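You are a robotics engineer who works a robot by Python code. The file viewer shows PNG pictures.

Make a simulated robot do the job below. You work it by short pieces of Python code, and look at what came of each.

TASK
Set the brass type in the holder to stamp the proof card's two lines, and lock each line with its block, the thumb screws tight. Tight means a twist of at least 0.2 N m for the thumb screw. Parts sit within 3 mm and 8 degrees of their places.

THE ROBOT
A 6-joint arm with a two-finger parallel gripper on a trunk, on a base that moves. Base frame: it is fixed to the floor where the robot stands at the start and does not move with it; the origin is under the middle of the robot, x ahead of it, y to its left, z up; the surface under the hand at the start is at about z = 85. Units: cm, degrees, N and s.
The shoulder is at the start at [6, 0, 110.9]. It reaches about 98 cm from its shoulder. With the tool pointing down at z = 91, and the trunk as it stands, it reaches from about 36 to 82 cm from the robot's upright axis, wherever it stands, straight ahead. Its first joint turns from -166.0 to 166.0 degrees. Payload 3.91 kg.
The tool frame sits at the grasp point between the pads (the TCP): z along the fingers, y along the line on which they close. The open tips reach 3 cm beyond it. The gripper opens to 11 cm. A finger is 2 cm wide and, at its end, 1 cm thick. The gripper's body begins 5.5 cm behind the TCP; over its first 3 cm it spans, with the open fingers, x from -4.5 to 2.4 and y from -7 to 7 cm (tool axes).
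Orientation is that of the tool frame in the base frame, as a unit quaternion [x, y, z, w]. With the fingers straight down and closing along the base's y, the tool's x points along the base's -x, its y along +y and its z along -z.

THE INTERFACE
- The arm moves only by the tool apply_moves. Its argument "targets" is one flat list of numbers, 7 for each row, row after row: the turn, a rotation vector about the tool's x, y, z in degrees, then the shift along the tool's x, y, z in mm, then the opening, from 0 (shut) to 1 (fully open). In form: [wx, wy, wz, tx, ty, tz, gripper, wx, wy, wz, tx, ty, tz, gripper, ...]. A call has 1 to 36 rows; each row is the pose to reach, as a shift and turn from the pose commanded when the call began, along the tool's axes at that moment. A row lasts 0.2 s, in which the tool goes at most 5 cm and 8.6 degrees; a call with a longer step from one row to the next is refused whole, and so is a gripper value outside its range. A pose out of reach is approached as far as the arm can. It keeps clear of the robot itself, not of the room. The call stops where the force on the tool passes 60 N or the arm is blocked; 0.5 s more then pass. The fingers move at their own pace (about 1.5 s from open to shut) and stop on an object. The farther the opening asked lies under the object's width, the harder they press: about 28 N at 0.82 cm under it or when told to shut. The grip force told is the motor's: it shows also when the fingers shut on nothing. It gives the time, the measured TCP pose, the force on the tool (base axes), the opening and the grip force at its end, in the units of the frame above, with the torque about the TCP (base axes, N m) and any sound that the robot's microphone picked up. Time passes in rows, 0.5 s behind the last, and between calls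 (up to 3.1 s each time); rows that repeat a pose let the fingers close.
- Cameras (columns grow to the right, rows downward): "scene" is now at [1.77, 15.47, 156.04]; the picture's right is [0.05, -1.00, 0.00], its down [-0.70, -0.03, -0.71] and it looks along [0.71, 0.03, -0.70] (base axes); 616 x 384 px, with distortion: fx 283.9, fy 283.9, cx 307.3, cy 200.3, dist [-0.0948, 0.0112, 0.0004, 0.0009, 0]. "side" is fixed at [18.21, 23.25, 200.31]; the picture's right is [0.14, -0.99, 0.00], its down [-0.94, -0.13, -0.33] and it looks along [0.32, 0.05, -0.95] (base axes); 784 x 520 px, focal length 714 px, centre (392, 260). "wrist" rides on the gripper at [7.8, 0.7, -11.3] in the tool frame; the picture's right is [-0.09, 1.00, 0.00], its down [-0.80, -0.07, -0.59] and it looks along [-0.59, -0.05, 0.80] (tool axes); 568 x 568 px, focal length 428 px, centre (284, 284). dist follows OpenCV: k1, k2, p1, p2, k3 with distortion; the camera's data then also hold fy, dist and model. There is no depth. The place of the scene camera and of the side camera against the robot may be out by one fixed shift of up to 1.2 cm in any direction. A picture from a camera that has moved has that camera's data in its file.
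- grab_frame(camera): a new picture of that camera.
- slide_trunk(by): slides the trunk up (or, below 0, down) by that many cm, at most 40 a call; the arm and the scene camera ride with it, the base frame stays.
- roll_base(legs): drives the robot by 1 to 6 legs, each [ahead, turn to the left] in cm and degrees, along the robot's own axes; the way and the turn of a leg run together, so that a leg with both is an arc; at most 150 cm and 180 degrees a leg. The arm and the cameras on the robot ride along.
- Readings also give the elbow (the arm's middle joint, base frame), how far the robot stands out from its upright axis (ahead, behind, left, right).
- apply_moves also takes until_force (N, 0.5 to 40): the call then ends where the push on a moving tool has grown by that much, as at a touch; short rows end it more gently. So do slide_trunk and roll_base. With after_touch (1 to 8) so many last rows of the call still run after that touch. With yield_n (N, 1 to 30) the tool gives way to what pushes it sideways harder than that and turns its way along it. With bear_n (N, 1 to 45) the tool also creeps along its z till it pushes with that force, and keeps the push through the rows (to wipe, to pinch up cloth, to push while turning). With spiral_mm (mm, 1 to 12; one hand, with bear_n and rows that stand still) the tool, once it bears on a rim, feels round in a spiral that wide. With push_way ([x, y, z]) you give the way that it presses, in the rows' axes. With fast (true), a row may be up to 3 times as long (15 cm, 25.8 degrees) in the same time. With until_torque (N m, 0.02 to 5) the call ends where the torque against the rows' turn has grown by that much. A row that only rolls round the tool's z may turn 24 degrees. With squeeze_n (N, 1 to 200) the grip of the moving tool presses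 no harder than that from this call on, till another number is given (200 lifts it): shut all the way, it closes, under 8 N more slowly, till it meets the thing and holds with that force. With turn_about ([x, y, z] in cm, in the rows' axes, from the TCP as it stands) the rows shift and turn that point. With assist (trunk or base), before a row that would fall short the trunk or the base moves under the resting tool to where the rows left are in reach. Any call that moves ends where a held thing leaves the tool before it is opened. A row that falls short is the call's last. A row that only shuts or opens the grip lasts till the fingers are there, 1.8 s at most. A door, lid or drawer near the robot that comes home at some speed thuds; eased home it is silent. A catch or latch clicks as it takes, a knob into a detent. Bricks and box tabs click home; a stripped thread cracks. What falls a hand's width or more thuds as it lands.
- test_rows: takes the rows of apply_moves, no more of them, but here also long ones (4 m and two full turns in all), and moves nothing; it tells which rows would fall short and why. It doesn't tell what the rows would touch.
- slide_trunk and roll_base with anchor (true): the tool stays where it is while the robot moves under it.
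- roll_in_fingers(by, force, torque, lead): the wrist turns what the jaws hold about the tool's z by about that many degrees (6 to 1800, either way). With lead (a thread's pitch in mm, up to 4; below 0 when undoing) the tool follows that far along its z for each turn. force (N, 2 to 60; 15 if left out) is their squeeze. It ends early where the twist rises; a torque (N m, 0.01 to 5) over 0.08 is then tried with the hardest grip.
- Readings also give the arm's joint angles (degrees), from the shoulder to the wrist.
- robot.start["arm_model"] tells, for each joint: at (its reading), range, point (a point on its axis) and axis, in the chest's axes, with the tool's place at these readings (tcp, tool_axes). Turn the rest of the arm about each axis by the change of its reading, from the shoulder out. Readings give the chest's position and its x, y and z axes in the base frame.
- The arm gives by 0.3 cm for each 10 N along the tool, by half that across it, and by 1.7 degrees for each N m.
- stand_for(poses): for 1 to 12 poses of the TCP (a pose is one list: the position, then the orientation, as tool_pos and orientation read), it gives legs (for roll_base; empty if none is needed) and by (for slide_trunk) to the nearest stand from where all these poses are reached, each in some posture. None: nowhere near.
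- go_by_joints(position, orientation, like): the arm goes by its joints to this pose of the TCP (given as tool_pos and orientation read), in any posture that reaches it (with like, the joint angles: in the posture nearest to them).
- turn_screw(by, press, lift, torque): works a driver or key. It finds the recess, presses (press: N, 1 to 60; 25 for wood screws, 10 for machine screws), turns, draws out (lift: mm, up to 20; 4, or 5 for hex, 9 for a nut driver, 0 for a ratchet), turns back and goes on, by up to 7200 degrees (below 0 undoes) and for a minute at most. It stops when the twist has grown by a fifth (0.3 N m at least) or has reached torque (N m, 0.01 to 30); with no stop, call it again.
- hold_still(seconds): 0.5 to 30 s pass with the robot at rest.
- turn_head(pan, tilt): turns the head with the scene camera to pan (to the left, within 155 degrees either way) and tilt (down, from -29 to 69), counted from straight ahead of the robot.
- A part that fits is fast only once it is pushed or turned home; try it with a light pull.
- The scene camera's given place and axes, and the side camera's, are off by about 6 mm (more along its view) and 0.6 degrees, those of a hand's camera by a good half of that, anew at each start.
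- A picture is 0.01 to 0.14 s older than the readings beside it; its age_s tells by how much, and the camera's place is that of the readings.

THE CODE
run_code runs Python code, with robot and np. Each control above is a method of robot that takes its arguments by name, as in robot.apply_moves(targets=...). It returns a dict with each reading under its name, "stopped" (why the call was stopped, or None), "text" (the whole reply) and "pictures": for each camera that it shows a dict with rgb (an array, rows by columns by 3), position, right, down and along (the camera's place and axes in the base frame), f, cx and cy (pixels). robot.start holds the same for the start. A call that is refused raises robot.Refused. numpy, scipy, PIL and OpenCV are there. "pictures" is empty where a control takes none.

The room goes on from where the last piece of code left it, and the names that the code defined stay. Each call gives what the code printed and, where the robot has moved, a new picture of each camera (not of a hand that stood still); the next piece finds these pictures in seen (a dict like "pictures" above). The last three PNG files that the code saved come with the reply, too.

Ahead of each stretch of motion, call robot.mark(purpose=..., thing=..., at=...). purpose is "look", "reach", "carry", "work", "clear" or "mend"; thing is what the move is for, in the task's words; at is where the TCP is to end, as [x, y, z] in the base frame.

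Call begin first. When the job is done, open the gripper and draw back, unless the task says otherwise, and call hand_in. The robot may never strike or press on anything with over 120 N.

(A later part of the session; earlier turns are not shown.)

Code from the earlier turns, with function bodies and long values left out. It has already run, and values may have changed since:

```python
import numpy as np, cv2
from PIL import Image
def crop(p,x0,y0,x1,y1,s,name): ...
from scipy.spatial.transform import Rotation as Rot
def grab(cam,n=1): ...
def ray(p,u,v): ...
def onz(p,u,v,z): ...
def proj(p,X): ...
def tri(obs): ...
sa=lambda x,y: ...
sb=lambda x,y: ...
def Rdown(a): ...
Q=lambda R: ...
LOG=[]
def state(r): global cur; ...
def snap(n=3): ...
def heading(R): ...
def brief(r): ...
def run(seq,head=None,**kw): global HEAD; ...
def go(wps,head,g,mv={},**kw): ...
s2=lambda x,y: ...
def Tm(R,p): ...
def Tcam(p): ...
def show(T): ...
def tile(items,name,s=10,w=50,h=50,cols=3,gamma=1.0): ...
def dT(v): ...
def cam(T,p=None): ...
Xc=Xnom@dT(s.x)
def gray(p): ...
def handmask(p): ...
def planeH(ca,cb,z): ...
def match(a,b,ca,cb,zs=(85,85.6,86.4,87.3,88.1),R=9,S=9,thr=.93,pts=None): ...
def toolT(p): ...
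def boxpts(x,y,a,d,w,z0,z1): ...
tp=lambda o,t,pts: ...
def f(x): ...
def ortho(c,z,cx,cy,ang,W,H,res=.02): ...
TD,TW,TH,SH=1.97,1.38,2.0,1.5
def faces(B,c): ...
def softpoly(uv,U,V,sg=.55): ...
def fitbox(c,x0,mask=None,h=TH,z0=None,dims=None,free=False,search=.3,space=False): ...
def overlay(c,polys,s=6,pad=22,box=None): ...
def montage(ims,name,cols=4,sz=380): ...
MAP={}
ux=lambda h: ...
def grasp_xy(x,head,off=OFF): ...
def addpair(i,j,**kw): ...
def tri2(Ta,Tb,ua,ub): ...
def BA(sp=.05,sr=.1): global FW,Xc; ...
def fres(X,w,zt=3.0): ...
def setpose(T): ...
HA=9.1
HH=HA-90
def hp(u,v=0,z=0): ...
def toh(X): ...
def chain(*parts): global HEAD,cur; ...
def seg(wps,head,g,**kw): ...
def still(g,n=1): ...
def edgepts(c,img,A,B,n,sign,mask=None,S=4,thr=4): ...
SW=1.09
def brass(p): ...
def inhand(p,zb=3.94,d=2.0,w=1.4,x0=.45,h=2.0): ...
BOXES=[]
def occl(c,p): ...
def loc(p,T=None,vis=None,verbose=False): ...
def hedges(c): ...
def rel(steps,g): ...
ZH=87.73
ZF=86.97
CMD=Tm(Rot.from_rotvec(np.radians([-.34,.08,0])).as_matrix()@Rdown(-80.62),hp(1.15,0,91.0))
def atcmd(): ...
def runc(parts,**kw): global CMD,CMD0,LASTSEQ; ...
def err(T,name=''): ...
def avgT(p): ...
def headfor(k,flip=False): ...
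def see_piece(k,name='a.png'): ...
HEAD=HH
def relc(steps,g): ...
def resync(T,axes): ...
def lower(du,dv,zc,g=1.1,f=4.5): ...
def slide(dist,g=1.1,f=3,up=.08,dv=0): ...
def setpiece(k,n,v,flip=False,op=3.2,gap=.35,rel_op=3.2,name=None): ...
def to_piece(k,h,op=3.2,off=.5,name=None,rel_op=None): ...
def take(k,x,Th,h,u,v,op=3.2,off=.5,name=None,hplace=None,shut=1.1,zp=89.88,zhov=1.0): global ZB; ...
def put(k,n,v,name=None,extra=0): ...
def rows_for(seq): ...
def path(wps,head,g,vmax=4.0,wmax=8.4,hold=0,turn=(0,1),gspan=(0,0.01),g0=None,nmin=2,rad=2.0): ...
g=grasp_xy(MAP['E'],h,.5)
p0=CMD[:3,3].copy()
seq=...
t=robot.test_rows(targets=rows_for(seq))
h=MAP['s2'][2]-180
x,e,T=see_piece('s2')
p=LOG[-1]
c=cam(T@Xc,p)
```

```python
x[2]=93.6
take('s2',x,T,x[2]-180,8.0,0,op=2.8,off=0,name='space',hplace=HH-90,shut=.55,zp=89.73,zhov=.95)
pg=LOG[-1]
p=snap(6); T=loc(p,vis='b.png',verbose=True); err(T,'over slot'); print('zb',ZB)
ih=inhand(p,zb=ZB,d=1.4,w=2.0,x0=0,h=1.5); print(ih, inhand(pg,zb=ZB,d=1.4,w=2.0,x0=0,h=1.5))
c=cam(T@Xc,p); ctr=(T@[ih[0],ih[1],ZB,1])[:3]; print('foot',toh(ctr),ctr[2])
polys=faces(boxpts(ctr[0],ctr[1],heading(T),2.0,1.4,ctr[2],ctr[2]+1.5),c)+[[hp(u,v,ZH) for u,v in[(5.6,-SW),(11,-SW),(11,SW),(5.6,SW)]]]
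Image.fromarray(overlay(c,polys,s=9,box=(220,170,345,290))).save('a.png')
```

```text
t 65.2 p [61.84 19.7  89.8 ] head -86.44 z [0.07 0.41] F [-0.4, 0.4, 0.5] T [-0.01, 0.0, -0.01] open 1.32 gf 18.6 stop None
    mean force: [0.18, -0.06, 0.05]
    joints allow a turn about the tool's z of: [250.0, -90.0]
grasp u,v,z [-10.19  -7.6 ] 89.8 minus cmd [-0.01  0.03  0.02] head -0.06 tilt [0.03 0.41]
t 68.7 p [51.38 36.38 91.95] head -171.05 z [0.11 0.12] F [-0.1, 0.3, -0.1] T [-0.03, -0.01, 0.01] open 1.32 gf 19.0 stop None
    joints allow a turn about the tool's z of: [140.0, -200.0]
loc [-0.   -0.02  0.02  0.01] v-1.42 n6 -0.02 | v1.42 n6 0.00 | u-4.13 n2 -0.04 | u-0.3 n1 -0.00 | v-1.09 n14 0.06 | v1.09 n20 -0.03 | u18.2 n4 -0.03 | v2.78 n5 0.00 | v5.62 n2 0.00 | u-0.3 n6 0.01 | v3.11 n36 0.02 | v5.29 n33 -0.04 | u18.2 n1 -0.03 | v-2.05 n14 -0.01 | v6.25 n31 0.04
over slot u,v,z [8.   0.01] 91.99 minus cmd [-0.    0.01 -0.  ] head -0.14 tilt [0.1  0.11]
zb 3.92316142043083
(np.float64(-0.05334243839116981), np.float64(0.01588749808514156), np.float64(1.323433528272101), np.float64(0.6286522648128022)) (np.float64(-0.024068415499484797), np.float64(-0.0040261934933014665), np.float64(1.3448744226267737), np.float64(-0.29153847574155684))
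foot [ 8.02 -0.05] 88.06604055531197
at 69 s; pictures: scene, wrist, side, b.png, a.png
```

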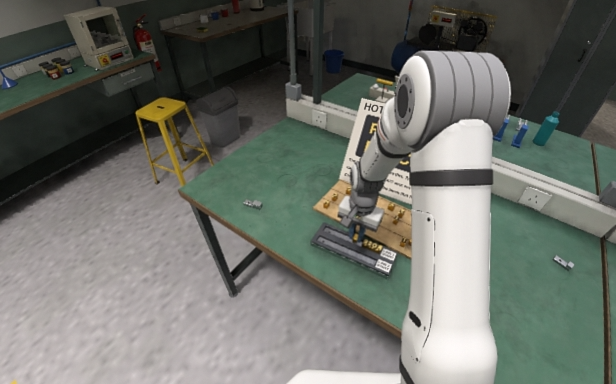

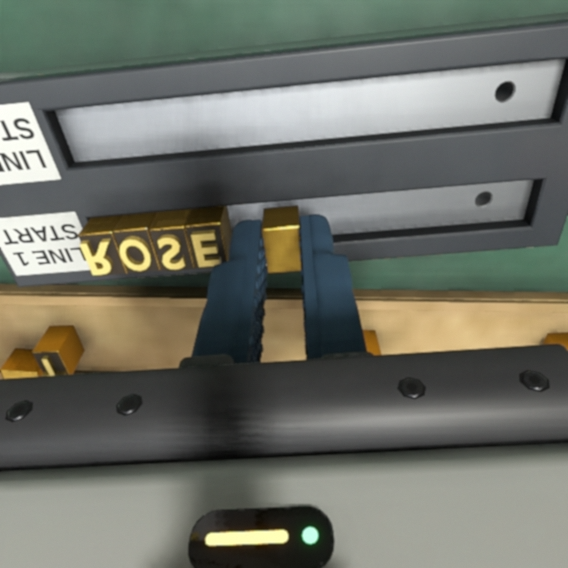

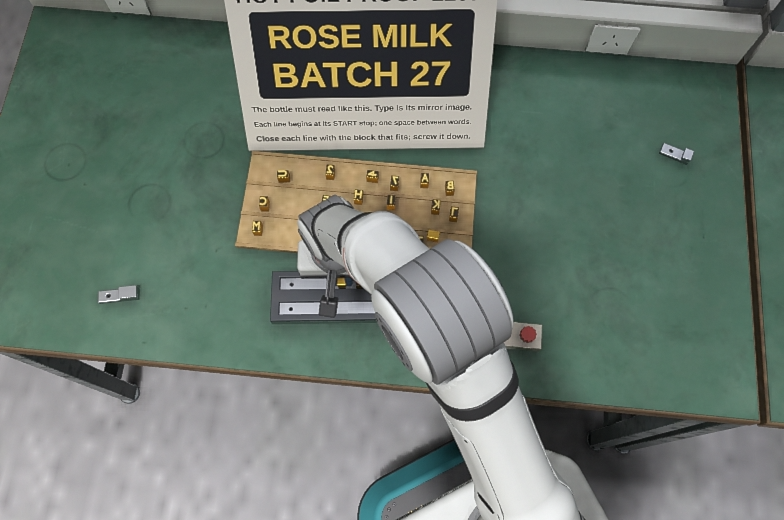

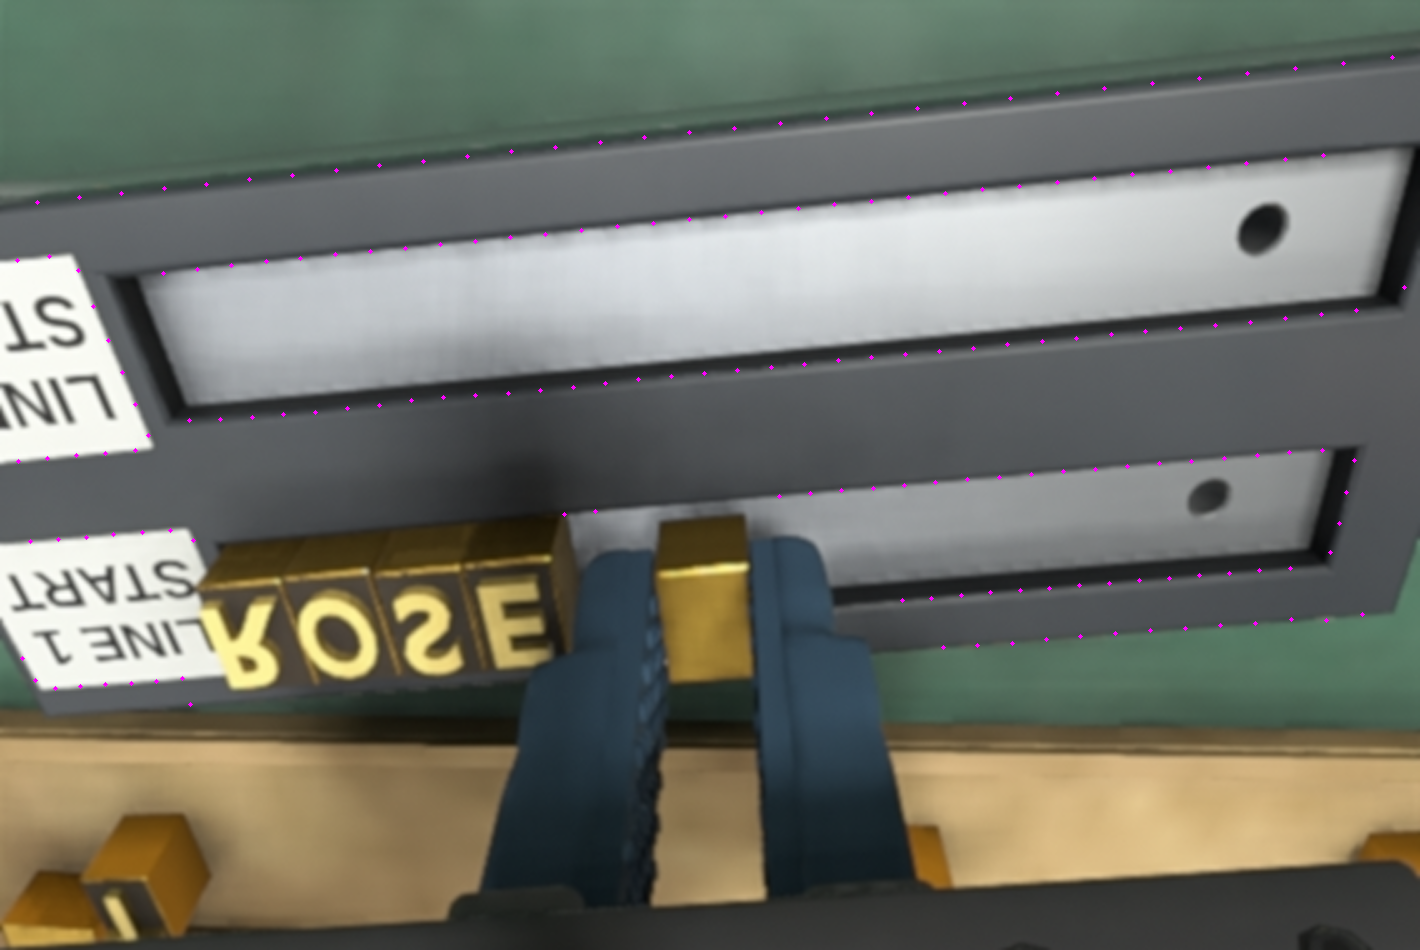

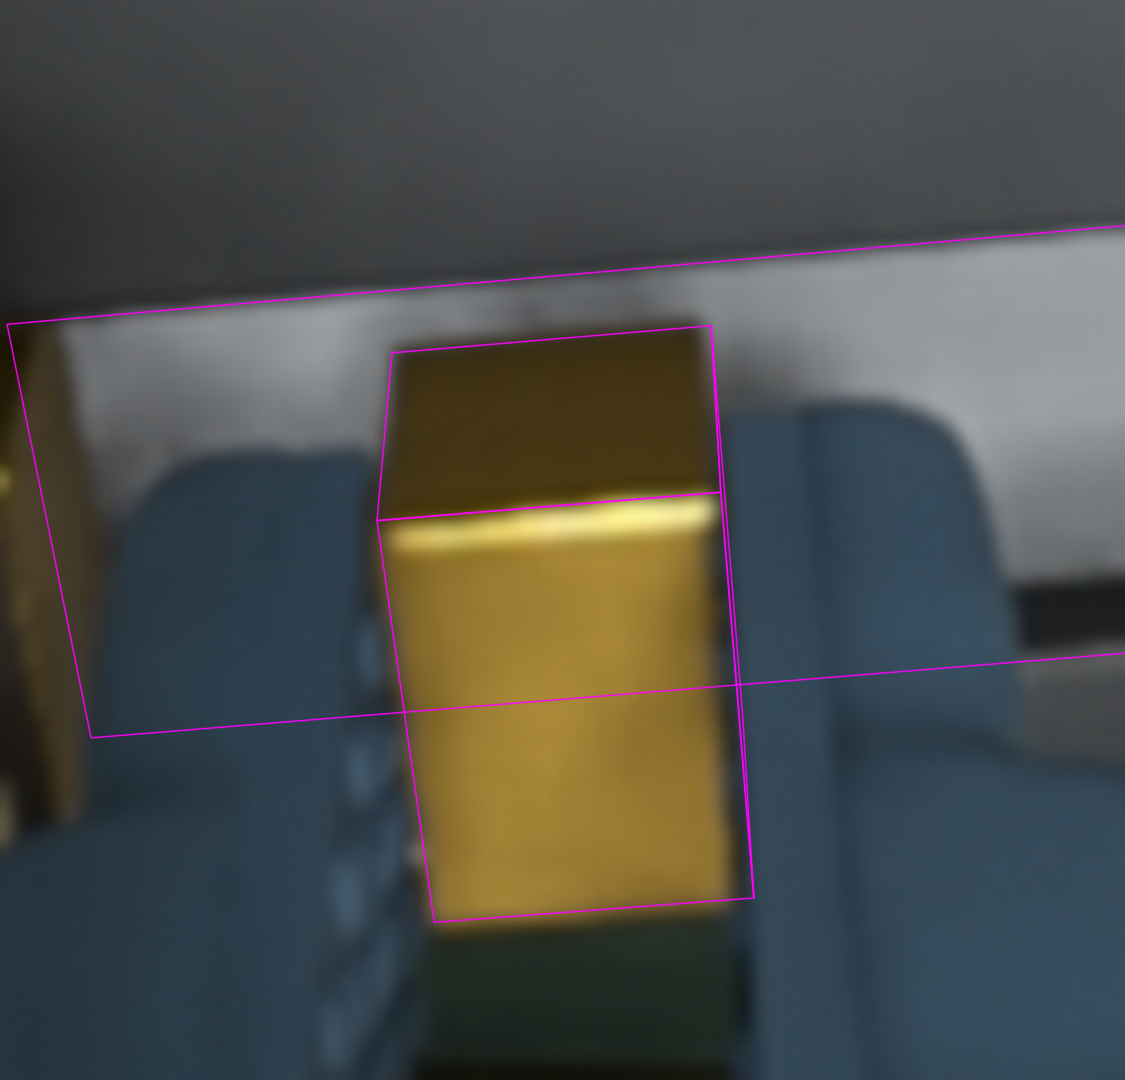

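```python
PH,TH_=p,T.copy()
def blob(c,X,r=14):
    u,v=proj(c,X)[0]; g=gray(c)[int(v)-r:int(v)+r+1,int(u)-r:int(u)+r+1]; bg=np.median(g); w=np.clip((bg*.75-g)/(bg*.15),0,1)
    n,lab=cv2.connectedComponents((w>0).astype(np.uint8)); w=w*(lab==lab[r,r])
    V,U=np.mgrid[:2*r+1,:2*r+1]; return int(u)-r+(w*U).sum()/w.sum(),int(v)-r+(w*V).sum()/w.sum(),w.sum()
for v in(0,4.2):
    b=blob(c,hp(16.1,v,ZF)); print('hole',toh(onz(c,b[0],b[1],ZF)),b)
r,T=lower(0,.06,ZF+ZB,g=.55)
print(ZF+ZB); crop(LOG[-1],200,160,360,300,6,'a.png')
```

```text
hole [16.36  0.02] (np.float64(483.0371087328772), np.float64(198.23400458762526), np.float32(162.92126))
hole [16.34  4.17] (np.float64(503.2108612396042), np.float64(91.59778249681945), np.float32(264.18878))
t 71.0 p [51.37 36.48 90.89] head -171.05 z [0.11 0.12] F [-0.7, -1.1, 1.4] T [-0.03, -0.02, 0.0] open 1.32 gf 19.3 stop stopped in row 9: the force on the tool changed by as much as was asked; the commanded pose now lies on the row's line, as far along as the tool got
    joints allow a turn about the tool's z of: [140.0, -200.0]
    stopped in row 9: the force on the tool changed by as much as was asked; the commanded pose now lies on the row's line, as far along as the tool got
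down u,v,z [ 7.91 -0.01] 90.98 minus cmd [-0.09 -0.07  0.  ] head -0.14 tilt [0.05 0.15]
90.89316142043083
at 71 s; pictures: scene, wrist, side, a.png
```

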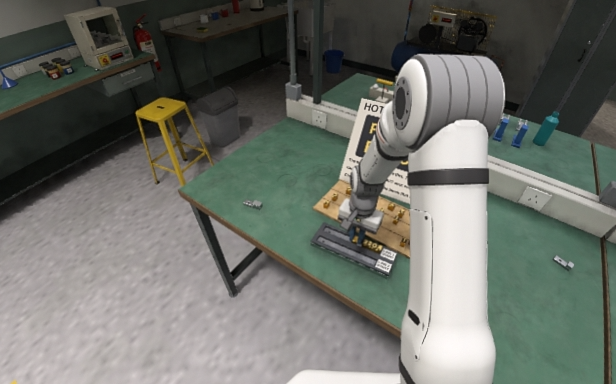

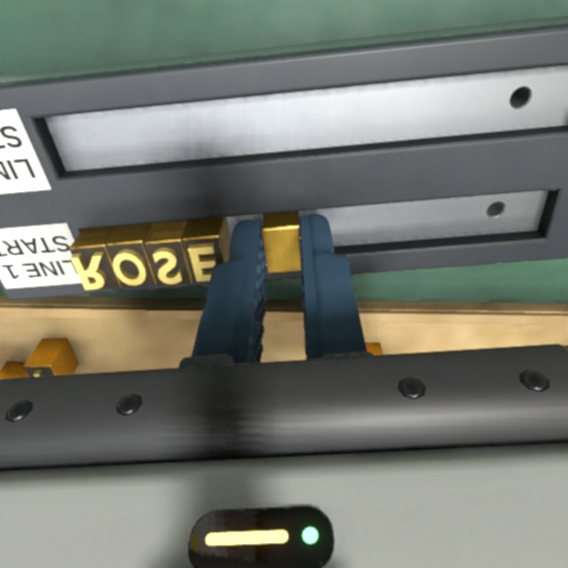

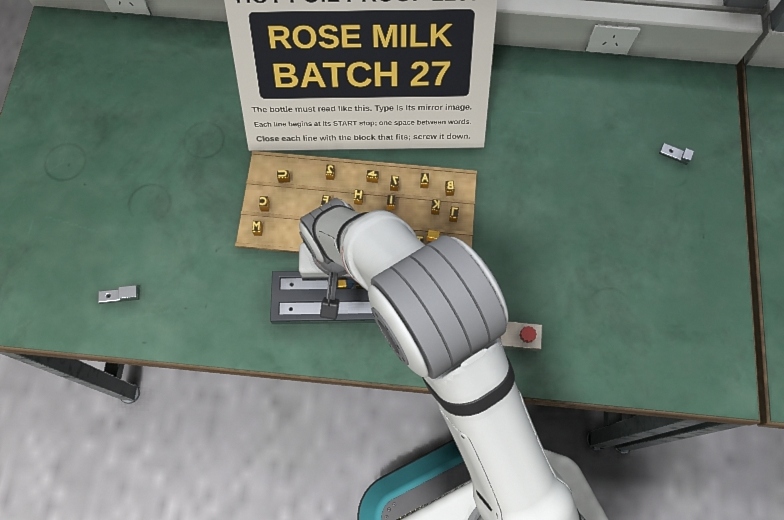

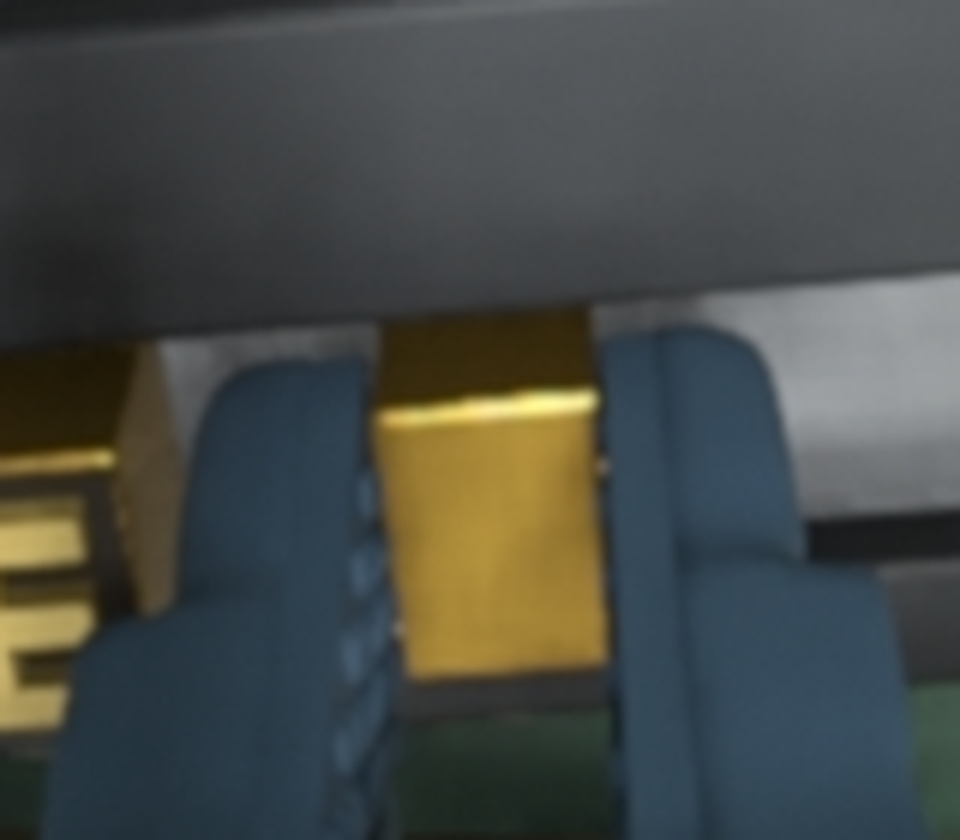

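```python
BOXES.append((5.6,8.7,0,88.6))
MAP['M']=np.array([59.1,52.4,2.]); MAP['C']=np.array([63.7,52.2,2.])
setpiece('M',5,0,gap=1.95,rel_op=1.9)
```

```text
t 74.9 p [59.25 52.82 92.3 ] head -88.22 z [ 0. -0.] F [-0.1, -0.1, 0.2] T [-0.01, -0.02, 0.0] open 3.2 gf 0.1 stop None
    joints allow a turn about the tool's z of: [210.0, -120.0]
hover u,v,z [ 22.99 -10.31] 92.19 minus cmd [-0.09 -0.08 -0.11] head -0.21 tilt [-0.02 -0.03]
M fit [59.08 52.27  6.32] vs map [-0.02 -0.13  4.32] rms 0.019
t 76.8 p [59.03 52.98 89.72] head -83.84 z [0.31 0.18] F [0.9, 0.1, -0.4] T [0.02, -0.01, -0.03] open 1.88 gf 22.5 stop None
    mean force: [0.09, -0.08, 0.11]
    joints allow a turn about the tool's z of: [220.0, -120.0]
grasp u,v,z [ 23.13 -10.18] 89.71 minus cmd [ 0.12 -0.07 -0.24] head -0.22 tilt [0.34 0.27]
t 79.3 p [51.37 38.52 91.99] head -81.33 z [-0.01  0.16] F [0.8, -0.6, -0.2] T [0.0, 0.02, -0.02] open 1.88 gf 22.1 stop None
    joints allow a turn about the tool's z of: [230.0, -110.0]
loc [ 0.    0.08 -0.05  0.19] v-1.09 n8 -0.01 | v1.09 n1 0.08 | v3.11 n17 0.01 | v5.29 n29 0.03 | v-2.05 n12 -0.02 | v6.25 n24 -0.04
over slot u,v,z [10.13 -0.18] 91.88 minus cmd [-0.07 -0.18 -0.08] head -0.23 tilt [-0.08  0.22]
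in hand [ 0.67  0.01  2.03 -0.2 ] zb 3.83
foot [ 9.64 -0.18]
t 81.1 p [50.96 38.42 90.83] head -81.33 z [-0.01  0.16] F [0.2, 0.1, 1.1] T [0.02, -0.06, -0.01] open 1.88 gf 22.6 stop stopped in row 7: the force on the tool changed by as much as was asked; the commanded pose now lies on the row's line, as far along as the tool got
    joints allow a turn about the tool's z of: [230.0, -110.0]
    stopped in row 7: the force on the tool changed by as much as was asked; the commanded pose now lies on the row's line, as far along as the tool got
down u,v,z [10.08  0.02] 90.81 minus cmd [-0.12 -0.1   0.  ] head -0.29 tilt [-0.04  0.15]
t 84.0 p [51.3  36.81 90.96] head -81.24 z [0.06 0.25] F [2.6, 1.8, -0.4] T [0.04, -0.09, 0.03] open 1.88 gf 22.5 stop stopped in row 12: the force on the tool changed by as much as was asked; the commanded pose now lies on the row's line, as far along as the tool got
    joints allow a turn about the tool's z of: [230.0, -110.0]
    stopped in row 12: the force on the tool changed by as much as was asked; the commanded pose now lies on the row's line, as far along as the tool got
slid u,v,z [8.38 0.04] 90.84 minus cmd [ 0.   -0.09 -0.05] head -0.23 tilt [0.07 0.27]
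ended at 8.38 expected 8.25
at 84 s; pictures: scene, wrist, side, a.png, b.png
```

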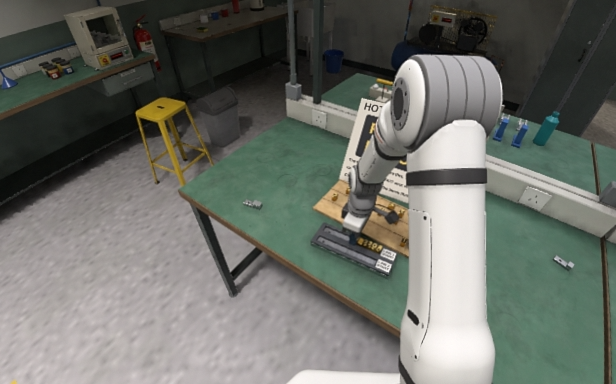

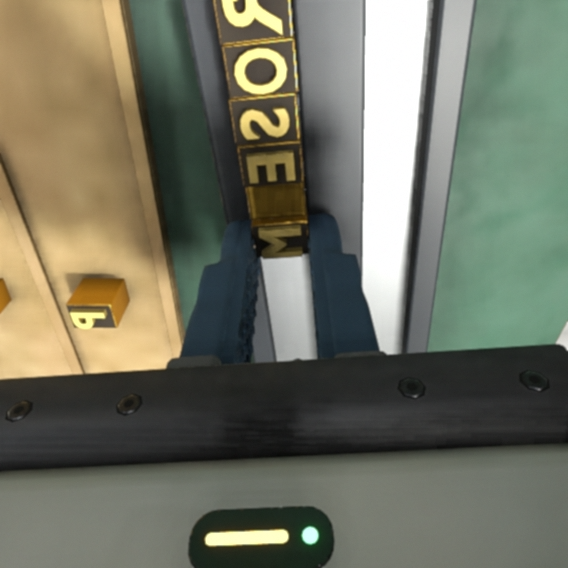

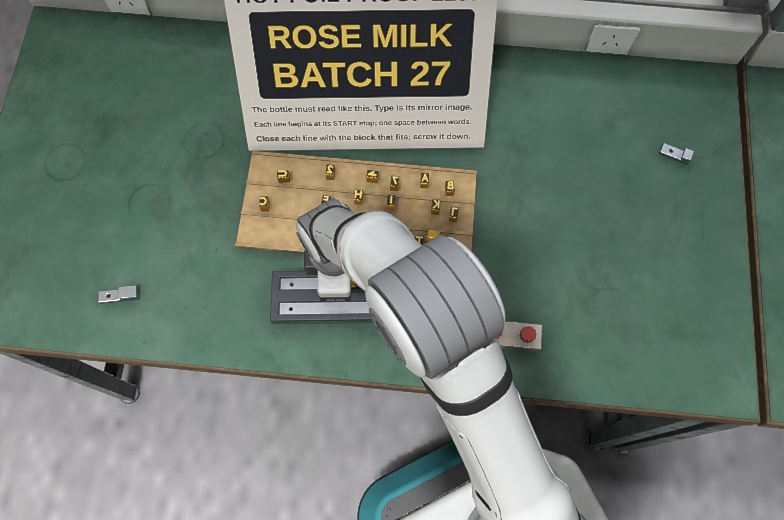

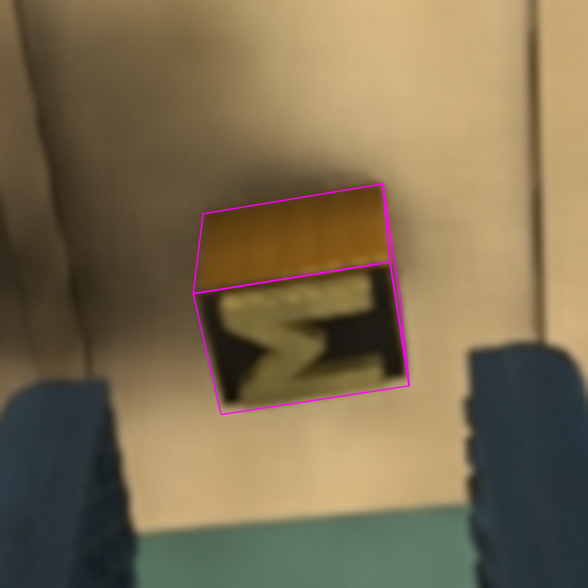

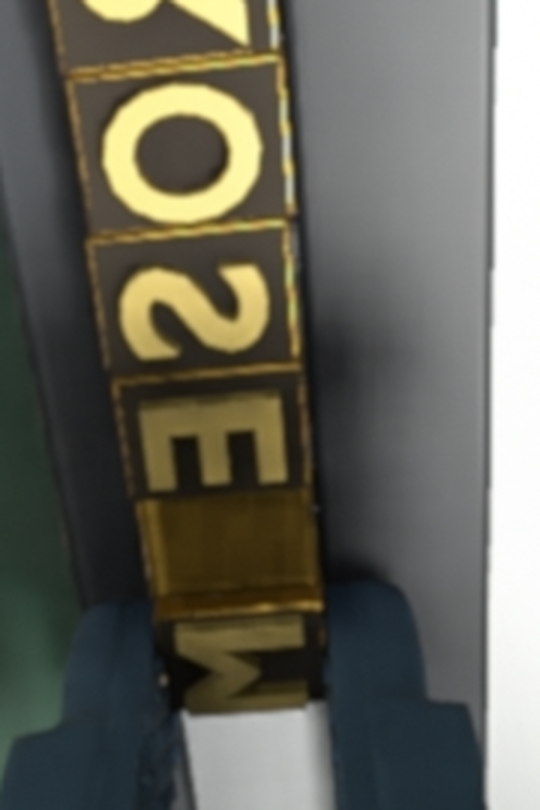

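```python
def put(k,n,v,name=None):
    p=snap(); T=loc(p,vis='b.png',verbose=True); err(T,'over slot'); ih=np.array(inhand(p,zb=ZB)); print('in hand',ih,'zb',round(ZB,2))
    foot=toh((T@[.5,0,ZB,1])[:3]); print('foot',foot)
    assert abs(foot[1]-v)<.3 and abs(ih[1])<.12 and .2<ih[0]<.8
    uc=1.27+1.4*n
    r,T=lower(0,.68*(v-.01-foot[1]),ZF+ZB)
    assert r['stopped'] and T[2,3]<ZF+ZB+.25,'not down'
    robot.mark(purpose='work',thing=name or 'type '+k,at=hp(uc,v,ZF+ZB).tolist())
    r,T,p=slide(toh(T[:3,3])[0]-uc,up=.08,dv=float(np.clip(v-.02-toh(T[:3,3])[1],-.05,.05)))
    print('ended at',toh(T[:3,3])[0].round(2),'expected',round(uc,2))
    crop(p,200,20,380,290,3,'b.png')
    assert r['stopped'] and abs(toh(T[:3,3])[0]-uc)<.28
    BOXES.append((1.4*n,1.4*n+1.45,v,89.2))
def setpiece(k,n,v,flip=False,op=3.2,gap=.35,rel_op=3.2,name=None):
    h=headfor(k,flip); to_piece(k,h,op=op,off=.5,rel_op=rel_op,name=name); x,e,T=see_piece(k)
    assert np.abs(x-MAP[k])[:2].max()<.35 and abs(x[2]-MAP[k][2])<6 and e<.06
    MAP[k]=x
    take(k,x,T,headfor(k,flip),.05+1.4*n+.7+gap,v,op=op,name=name,zp=89.94)
    put(k,n,v,name=name)
to_piece('I',headfor('I'),op=2.6,off=.5,rel_op=3.0); x,e,T=see_piece('I')
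p=LOG[-1]; c=cam(T@Xc,p); x7,e7=fitbox(c,MAP['7'],handmask(p)); print('7',x7,e7,'gap',(x7[:2]-x[:2])@ux(x[2])[:2]-2)
```

```text
t 86.8 p [67.06 30.96 92.27] head -85.87 z [0.15 0.33] F [-0.2, 0.1, 0.0] T [0.01, 0.02, -0.02] open 2.57 gf 0.1 stop None
    joints allow a turn about the tool's z of: [240.0, -100.0]
hover u,v,z [  0.08 -14.55] 92.27 minus cmd [-0.13  0.03 -0.03] head -0.01 tilt [0.07 0.39]
I fit [67.02 30.55  3.31] vs map [-0.01  0.05 -0.88] rms 0.023
7 [70.68 30.47  1.57] 0.018658488510414014 gap 1.6459411877808536
at 87 s; pictures: scene, wrist, side, a.png
```

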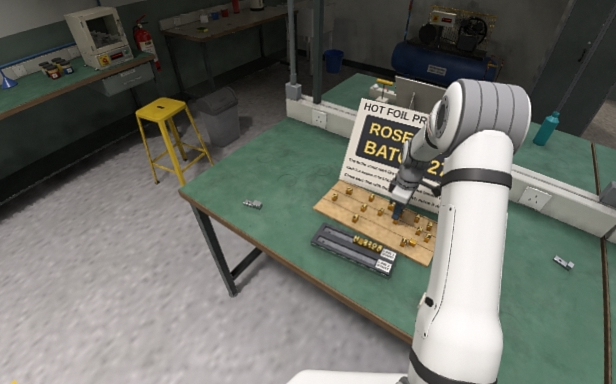

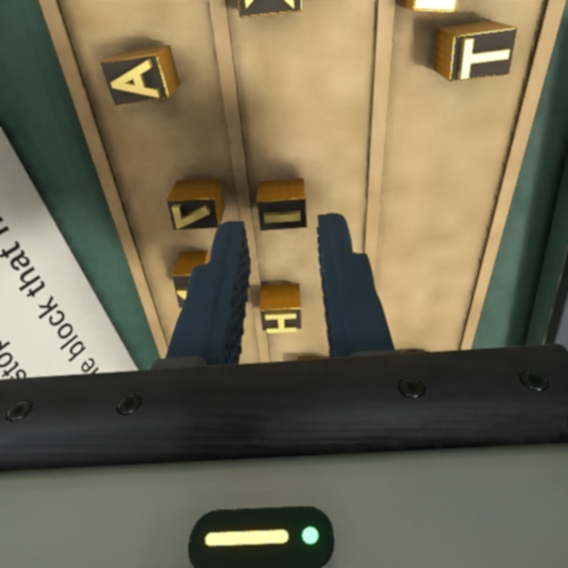

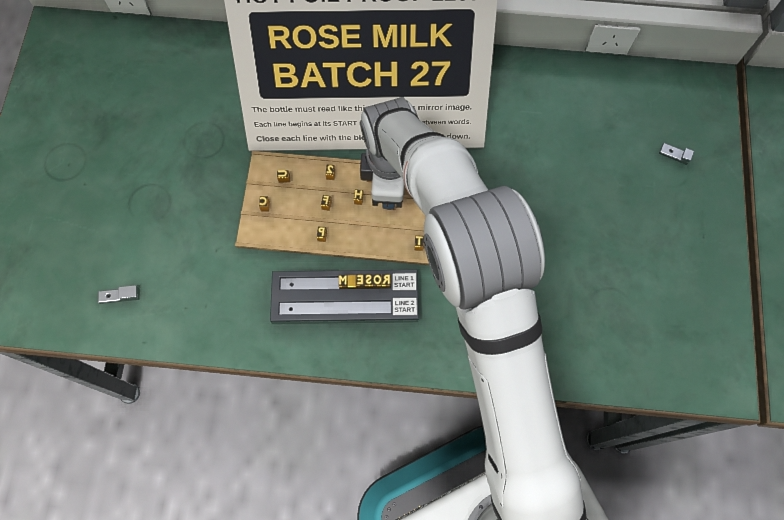

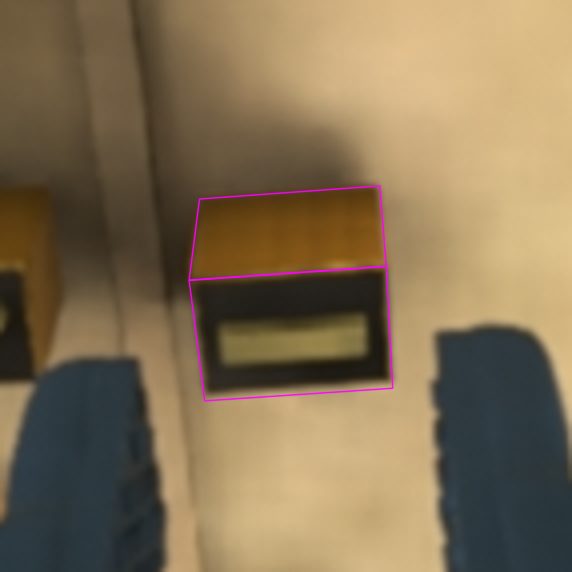

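```python
MAP['7']=x7; xb=x.copy(); xb[0]-=.12
take('I',xb,T,x[2]-90,.05+1.4*6+.7+.35,0,op=2.6,zp=89.94); put('I',6,0)
```

```text
t 88.6 p [67.07 31.16 90.09] head -86.68 z [-0.01  0.49] F [0.2, 0.6, 0.0] T [0.01, 0.02, 0.02] open 1.92 gf 22.5 stop None
    mean force: [-0.08, 0.13, -0.05]
    joints allow a turn about the tool's z of: [240.0, -100.0]
grasp u,v,z [  0.32 -14.66] 90.03 minus cmd [-0.03 -0.17  0.07] head -0.07 tilt [-0.04  0.47]
t 91.3 p [51.04 38.36 92.36] head -81.08 z [0.07 0.09] F [0.1, 0.1, -0.6] T [0.0, -0.01, -0.04] open 1.92 gf 22.7 stop None
    joints allow a turn about the tool's z of: [230.0, -110.0]
loc [ 0.    0.08 -0.06  0.14] v-1.09 n9 -0.01 | v3.11 n17 0.02 | v5.29 n27 0.04 | v-2.05 n13 -0.02 | v6.25 n25 -0.04
over slot u,v,z [10.03  0.05] 92.25 minus cmd [ 0.03  0.05 -0.02] head 0.03 tilt [0.05 0.14]
in hand [ 0.49  0.    2.13 -0.41] zb 4.15
foot [9.54 0.05]
t 93.8 p [51.08 38.29 91.05] head -81.08 z [0.07 0.09] F [-1.1, -0.5, 0.7] T [0.01, -0.02, 0.03] open 1.92 gf 22.4 stop stopped in row 10: the force on the tool changed by as much as was asked; the commanded pose now lies on the row's line, as far along as the tool got
    joints allow a turn about the tool's z of: [230.0, -110.0]
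    stopped in row 10: the force on the tool changed by as much as was asked; the commanded pose now lies on the row's line, as far along as the tool got
down u,v,z [9.94 0.05] 91.05 minus cmd [-0.06  0.09  0.  ] head 0.01 tilt [0.04 0.08]
t 95.4 p [51.17 38.1  91.14] head -81.08 z [-0.09  0.07] F [-3.8, 2.0, 0.2] T [0.03, 0.1, 0.05] open 1.92 gf 22.5 stop stopped in row 5: the force on the tool changed by as much as was asked; the commanded pose now lies on the row's line, as far along as the tool got
    joints allow a turn about the tool's z of: [230.0, -110.0]
    stopped in row 5: the force on the tool changed by as much as was asked; the commanded pose now lies on the row's line, as far along as the tool got
slid u,v,z [ 9.75 -0.04] 91.09 minus cmd [-0.    0.04 -0.05] head -0.06 tilt [-0.14  0.17]
ended at 9.75 expected 9.67
at 95 s; pictures: scene, wrist, side, b.png
```

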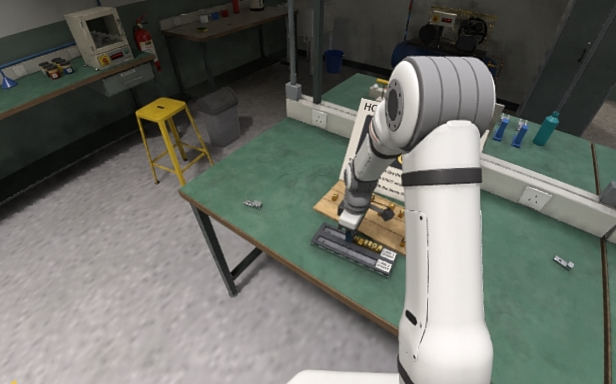

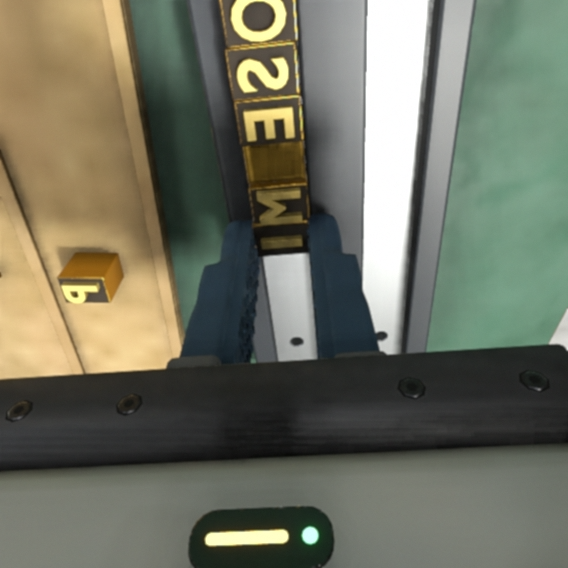

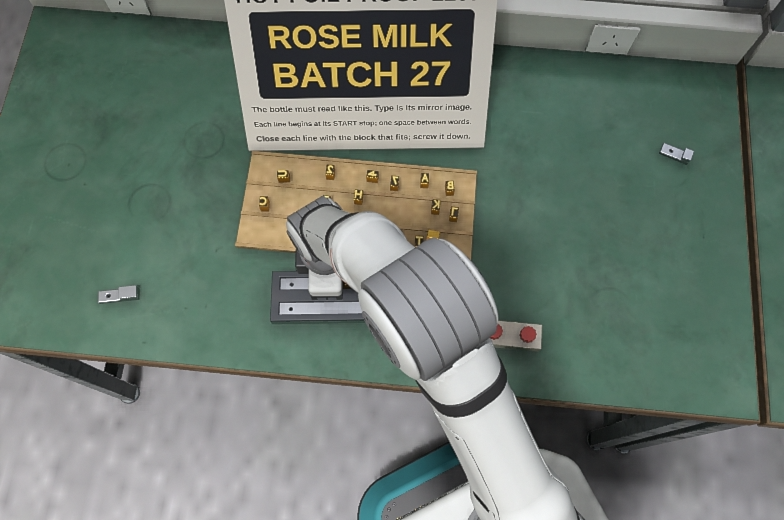

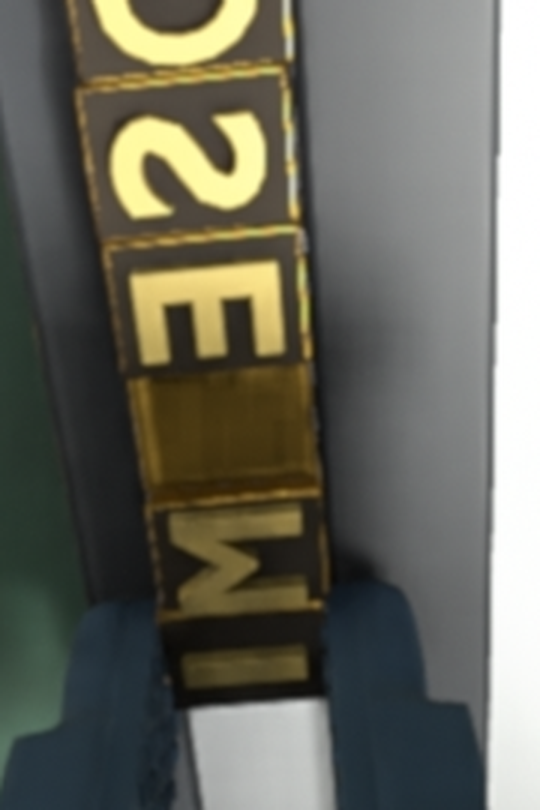

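```python
def put(k,n,v,name=None):
    p=snap(); T=loc(p,vis='b.png',verbose=True); err(T,'over slot'); ih=np.array(inhand(p,zb=ZB)); print('in hand',ih,'zb',round(ZB,2))
    foot=toh((T@[.5,0,ZB,1])[:3]); print('foot',foot)
    assert abs(foot[1]-v)<.3 and abs(ih[1])<.12 and .2<ih[0]<.8
    uc=1.27+1.4*n
    r,T=lower(0,.7*(v+.005-foot[1]),ZF+ZB)
    assert r['stopped'] and T[2,3]<ZF+ZB+.25,'not down'
    fx=np.array(r['force'])@ux(HA); dv=float(np.clip(-.012*fx+.25*(v-toh(T[:3,3])[1]),-.05,.05))
    robot.mark(purpose='work',thing=name or 'type '+k,at=hp(uc,v,ZF+ZB).tolist())
    r,T,p=slide(toh(T[:3,3])[0]-uc,up=.08,dv=dv,f=3.3)
    print('ended at',toh(T[:3,3])[0].round(2),'expected',round(uc,2))
    crop(p,200,20,380,290,3,'b.png')
    assert r['stopped'] and abs(toh(T[:3,3])[0]-uc)<.28
    BOXES.append((1.4*n,1.4*n+1.45,v,89.2))
setpiece('L',7,0,flip=True)
```

```text
t 101.8 p [66.34 18.97 92.33] head 90.49 z [-0.08  0.4 ] F [0.1, 0.5, 1.1] T [-0.03, -0.01, 0.0] open 3.22 gf 0.1 stop None
    joints allow a turn about the tool's z of: [60.0, -270.0]
hover u,v,z [-11.57 -12.03] 92.36 minus cmd [-0.05 -0.04  0.06] head -0.05 tilt [-0.05  0.43]
L fit [66.39 19.79 -0.59] vs map [ 0.1   0.27 -1.05] rms 0.021
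t 103.7 p [66.45 19.31 89.98] head 89.19 z [-0.16  0.33] F [0.2, -0.5, 2.4] T [-0.02, -0.01, 0.01] open 1.91 gf 22.1 stop None
    mean force: [-0.21, -0.2, 0.49]
    joints allow a turn about the tool's z of: [60.0, -280.0]
grasp u,v,z [-11.16 -12.17] 89.94 minus cmd [ 0.08 -0.07  0.04] head -0.21 tilt [-0.16  0.3 ]
t 109.7 p [50.99 39.83 92.16] head -81.33 z [0.15 0.17] F [-0.7, 0.3, -0.3] T [0.02, 0.01, 0.0] open 1.91 gf 22.2 stop None
    joints allow a turn about the tool's z of: [220.0, -110.0]
loc [ 0.08  0.02 -0.07  0.18] v-1.09 n6 -0.01 | u18.2 n3 -0.01 | v3.11 n17 0.02 | v5.29 n27 0.04 | v-2.05 n14 -0.03 | v6.25 n25 -0.04
over slot u,v,z [11.46 -0.11] 92.1 minus cmd [ 0.06 -0.11 -0.09] head -0.28 tilt [0.09 0.15]
in hand [ 0.33 -0.02  2.05 -0.41] zb 4.06
foot [10.97 -0.11]
t 112.5 p [50.87 39.79 91.21] head -80.83 z [0.07 0.09] F [0.5, 0.0, 1.5] T [0.0, -0.02, -0.02] open 1.91 gf 22.4 stop stopped in row 11: the force on the tool changed by as much as was asked; the commanded pose now lies on the row's line, as far along as the tool got
    joints allow a turn about the tool's z of: [220.0, -110.0]
    stopped in row 11: the force on the tool changed by as much as was asked; the commanded pose now lies on the row's line, as far along as the tool got
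down u,v,z [11.4   0.01] 91.04 minus cmd [-0.   -0.08  0.  ] head 0.16 tilt [0.04 0.06]
t 114.9 p [51.07 39.3  91.08] head -80.83 z [0.07 0.09] F [-0.1, 0.6, -1.0] T [-0.01, 0.0, -0.01] open 1.91 gf 22.2 stop stopped in row 9: the force on the tool changed by as much as was asked; the commanded pose now lies on the row's line, as far along as the tool got
    joints allow a turn about the tool's z of: [220.0, -110.0]
    stopped in row 9: the force on the tool changed by as much as was asked; the commanded pose now lies on the row's line, as far along as the tool got
slid u,v,z [10.89 -0.01] 91.05 minus cmd [ 0.   -0.08 -0.07] head 0.18 tilt [0.09 0.13]
ended at 10.89 expected 11.07
at 115 s; pictures: scene, wrist, side, a.png, b.png
```

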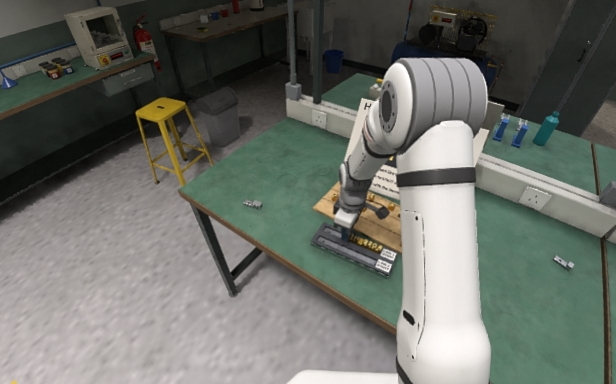

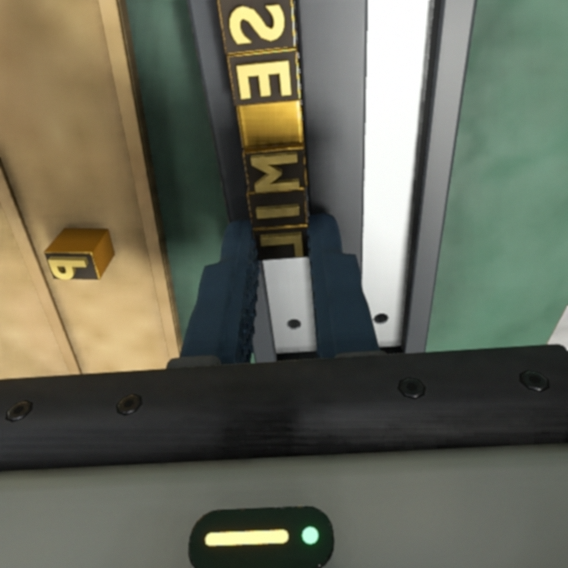

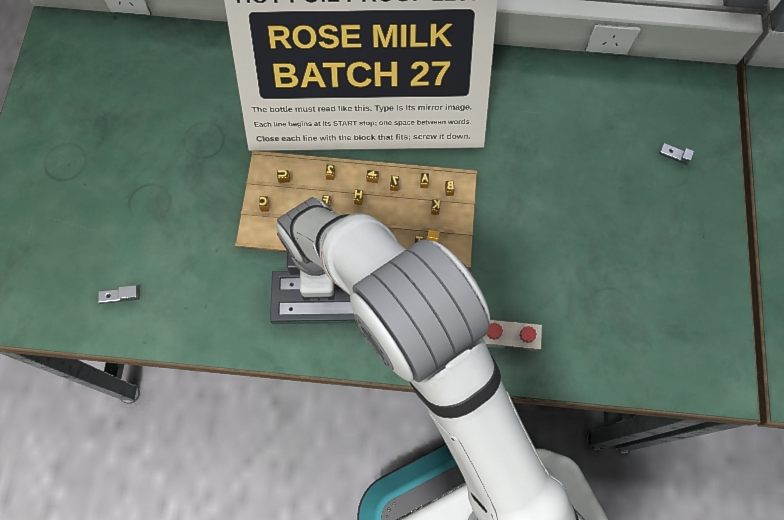

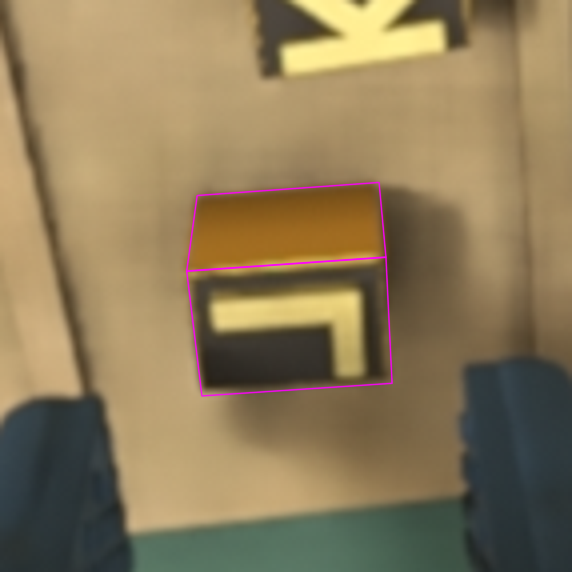

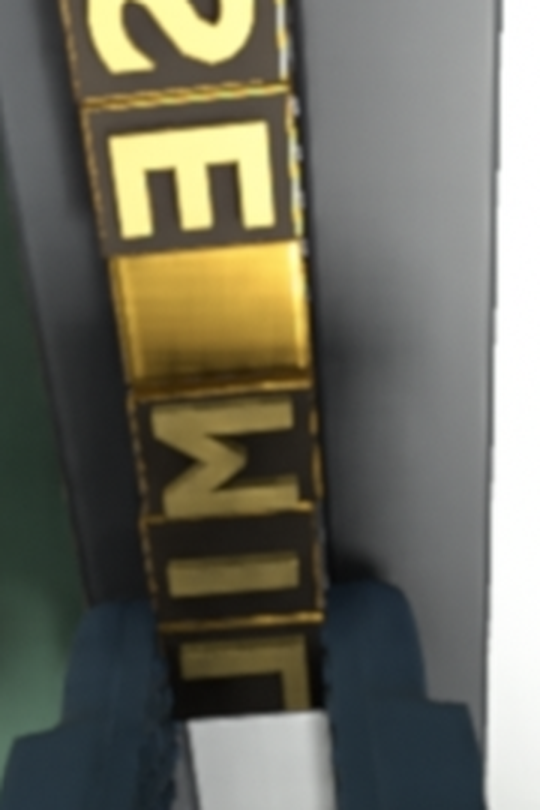

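```python
setpiece('K',8,0)
Image.open('b.png').save('c.png')
setpiece('B',0,4.2)
```

```text
t 118.0 p [67.15 23.4  92.24] head -88.06 z [ 0. -0.] F [0.2, -1.4, -0.3] T [0.01, 0.0, -0.03] open 3.2 gf 0.1 stop None
    joints allow a turn about the tool's z of: [240.0, -100.0]
hover u,v,z [ -7.38 -13.56] 92.17 minus cmd [ 0.09  0.   -0.13] head -0.14 tilt [0.06 0.01]
K fit [67.27 22.88  4.55] vs map [0.04 0.12 2.49] rms 0.018
t 119.7 p [67.19 23.36 89.96] head -85.63 z [ 0.08 -0.08] F [0.2, -0.6, -0.5] T [0.0, -0.03, -0.02] open 1.94 gf 22.5 stop None
    mean force: [0.09, -0.13, 0.03]
    joints allow a turn about the tool's z of: [240.0, -90.0]
grasp u,v,z [ -7.38 -13.63] 89.99 minus cmd [ 0.03 -0.02 -0.03] head -0.16 tilt [ 0.03 -0.04]
t 122.7 p [50.56 41.07 92.18] head -80.92 z [0.06 0.25] F [-0.3, 0.5, -0.7] T [-0.01, -0.03, 0.02] open 1.94 gf 22.5 stop None
    joints allow a turn about the tool's z of: [220.0, -120.0]
loc [ 0.08  0.   -0.03  0.13] v-1.09 n2 -0.00 | u18.2 n4 -0.01 | v3.11 n16 0.01 | v5.29 n25 0.04 | v-2.05 n12 -0.02 | v6.25 n23 -0.04
over slot u,v,z [12.84  0.17] 92.16 minus cmd [ 0.04  0.17 -0.07] head 0.07 tilt [0.02 0.23]
in hand [ 0.45 -0.01  2.13 -0.67] zb 4.11
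foot [12.36  0.16]
t 125.5 p [50.65 41.18 91.12] head -80.92 z [0.06 0.25] F [-0.3, -0.4, 1.0] T [-0.03, -0.01, -0.01] open 1.94 gf 22.6 stop stopped in row 11: the force on the tool changed by as much as was asked; the commanded pose now lies on the row's line, as far along as the tool got
    joints allow a turn about the tool's z of: [220.0, -120.0]
    stopped in row 11: the force on the tool changed by as much as was asked; the commanded pose now lies on the row's line, as far along as the tool got
down u,v,z [12.9  -0.03] 91.04 minus cmd [0.1  0.08 0.  ] head 0.10 tilt [0.07 0.19]
t 127.0 p [50.84 40.96 91.13] head -80.92 z [0.06 0.25] F [-0.8, 0.4, -0.8] T [0.0, 0.01, -0.02] open 1.94 gf 22.5 stop stopped in row 5: the force on the tool changed by as much as was asked; the commanded pose now lies on the row's line, as far along as the tool got
    joints allow a turn about the tool's z of: [220.0, -120.0]
    stopped in row 5: the force on the tool changed by as much as was asked; the commanded pose now lies on the row's line, as far along as the tool got
slid u,v,z [12.61 -0.03] 91.09 minus cmd [ 0.    0.07 -0.03] head 0.08 tilt [0.05 0.22]
ended at 12.61 expected 12.47
t 130.5 p [71.09 21.29 92.23] head -79.77 z [-0.09  0.07] F [0.3, 0.7, 0.1] T [-0.04, -0.01, -0.01] open 3.18 gf 0.0 stop None
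    joints allow a turn about the tool's z of: [250.0, -80.0]
hover u,v,z [-10.06 -17.11] 92.24 minus cmd [-0.03 -0.08 -0.06] head -0.12 tilt [-0.07  0.15]
B fit [71.12 20.87 13.6 ] vs map [-0.01  0.08  3.28] rms 0.018
t 132.2 p [71.03 21.39 89.85] head -76.44 z [-0.02  0.16] F [-0.1, 0.1, 0.5] T [-0.02, -0.01, -0.01] open 1.91 gf 22.6 stop None
    mean force: [-0.07, 0.09, -0.31]
    joints allow a turn about the tool's z of: [260.0, -80.0]
grasp u,v,z [ -9.94 -17.  ] 89.94 minus cmd [-0.   -0.04 -0.04] head -0.17 tilt [0.   0.13]
t 135.3 p [48.16 29.57 92.11] head -80.92 z [0.47 0.2 ] F [0.4, 0.2, -1.4] T [0.01, 0.01, 0.01] open 1.91 gf 22.2 stop None
    joints allow a turn about the tool's z of: [230.0, -110.0]
loc [-0.07 -0.03  0.    0.1 ] v-1.42 n8 0.00 | v1.42 n8 -0.00 | u-4.13 n6 -0.00 | u-0.3 n6 0.01 | v2.78 n8 0.01 | v5.62 n8 -0.00 | u-4.13 n6 -0.00 | u-0.3 n6 0.00 | v3.11 n9 -0.02 | v-2.05 n19 0.02 | v6.25 n9 -0.00
over slot u,v,z [1.72 4.21] 92.12 minus cmd [ 0.12  0.01 -0.06] head 0.03 tilt [0.39 0.22]
in hand [ 0.43 -0.02  2.03  0.38] zb 4.06
foot [1.23 4.18]
t 137.6 p [48.17 29.51 91.01] head -80.99 z [0.31 0.19] F [0.1, -0.1, 0.8] T [-0.08, -0.01, -0.01] open 1.91 gf 21.8 stop stopped in row 9: the force on the tool changed by as much as was asked; the commanded pose now lies on the row's line, as far along as the tool got
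    joints allow a turn about the tool's z of: [230.0, -110.0]
    stopped in row 9: the force on the tool changed by as much as was asked; the commanded pose now lies on the row's line, as far along as the tool got
down u,v,z [1.51 4.19] 91.02 minus cmd [-0.09 -0.03  0.  ] head 0.02 tilt [0.33 0.19]
t 139.7 p [48.39 29.02 91.17] head -80.99 z [0.3  0.35] F [-1.3, 0.3, -0.6] T [-0.04, 0.04, -0.01] open 1.91 gf 22.0 stop stopped in row 8: the force on the tool changed by as much as was asked; the commanded pose now lies on the row's line, as far along as the tool got
    joints allow a turn about the tool's z of: [230.0, -110.0]
    stopped in row 8: the force on the tool changed by as much as was asked; the commanded pose now lies on the row's line, as far along as the tool got
slid u,v,z [1.2  4.19] 91.12 minus cmd [ 0.   -0.03  0.01] head 0.04 tilt [0.29 0.29]
ended at 1.2 expected 1.27
at 140 s; pictures: scene, wrist, side, c.png, a.png, b.png
```

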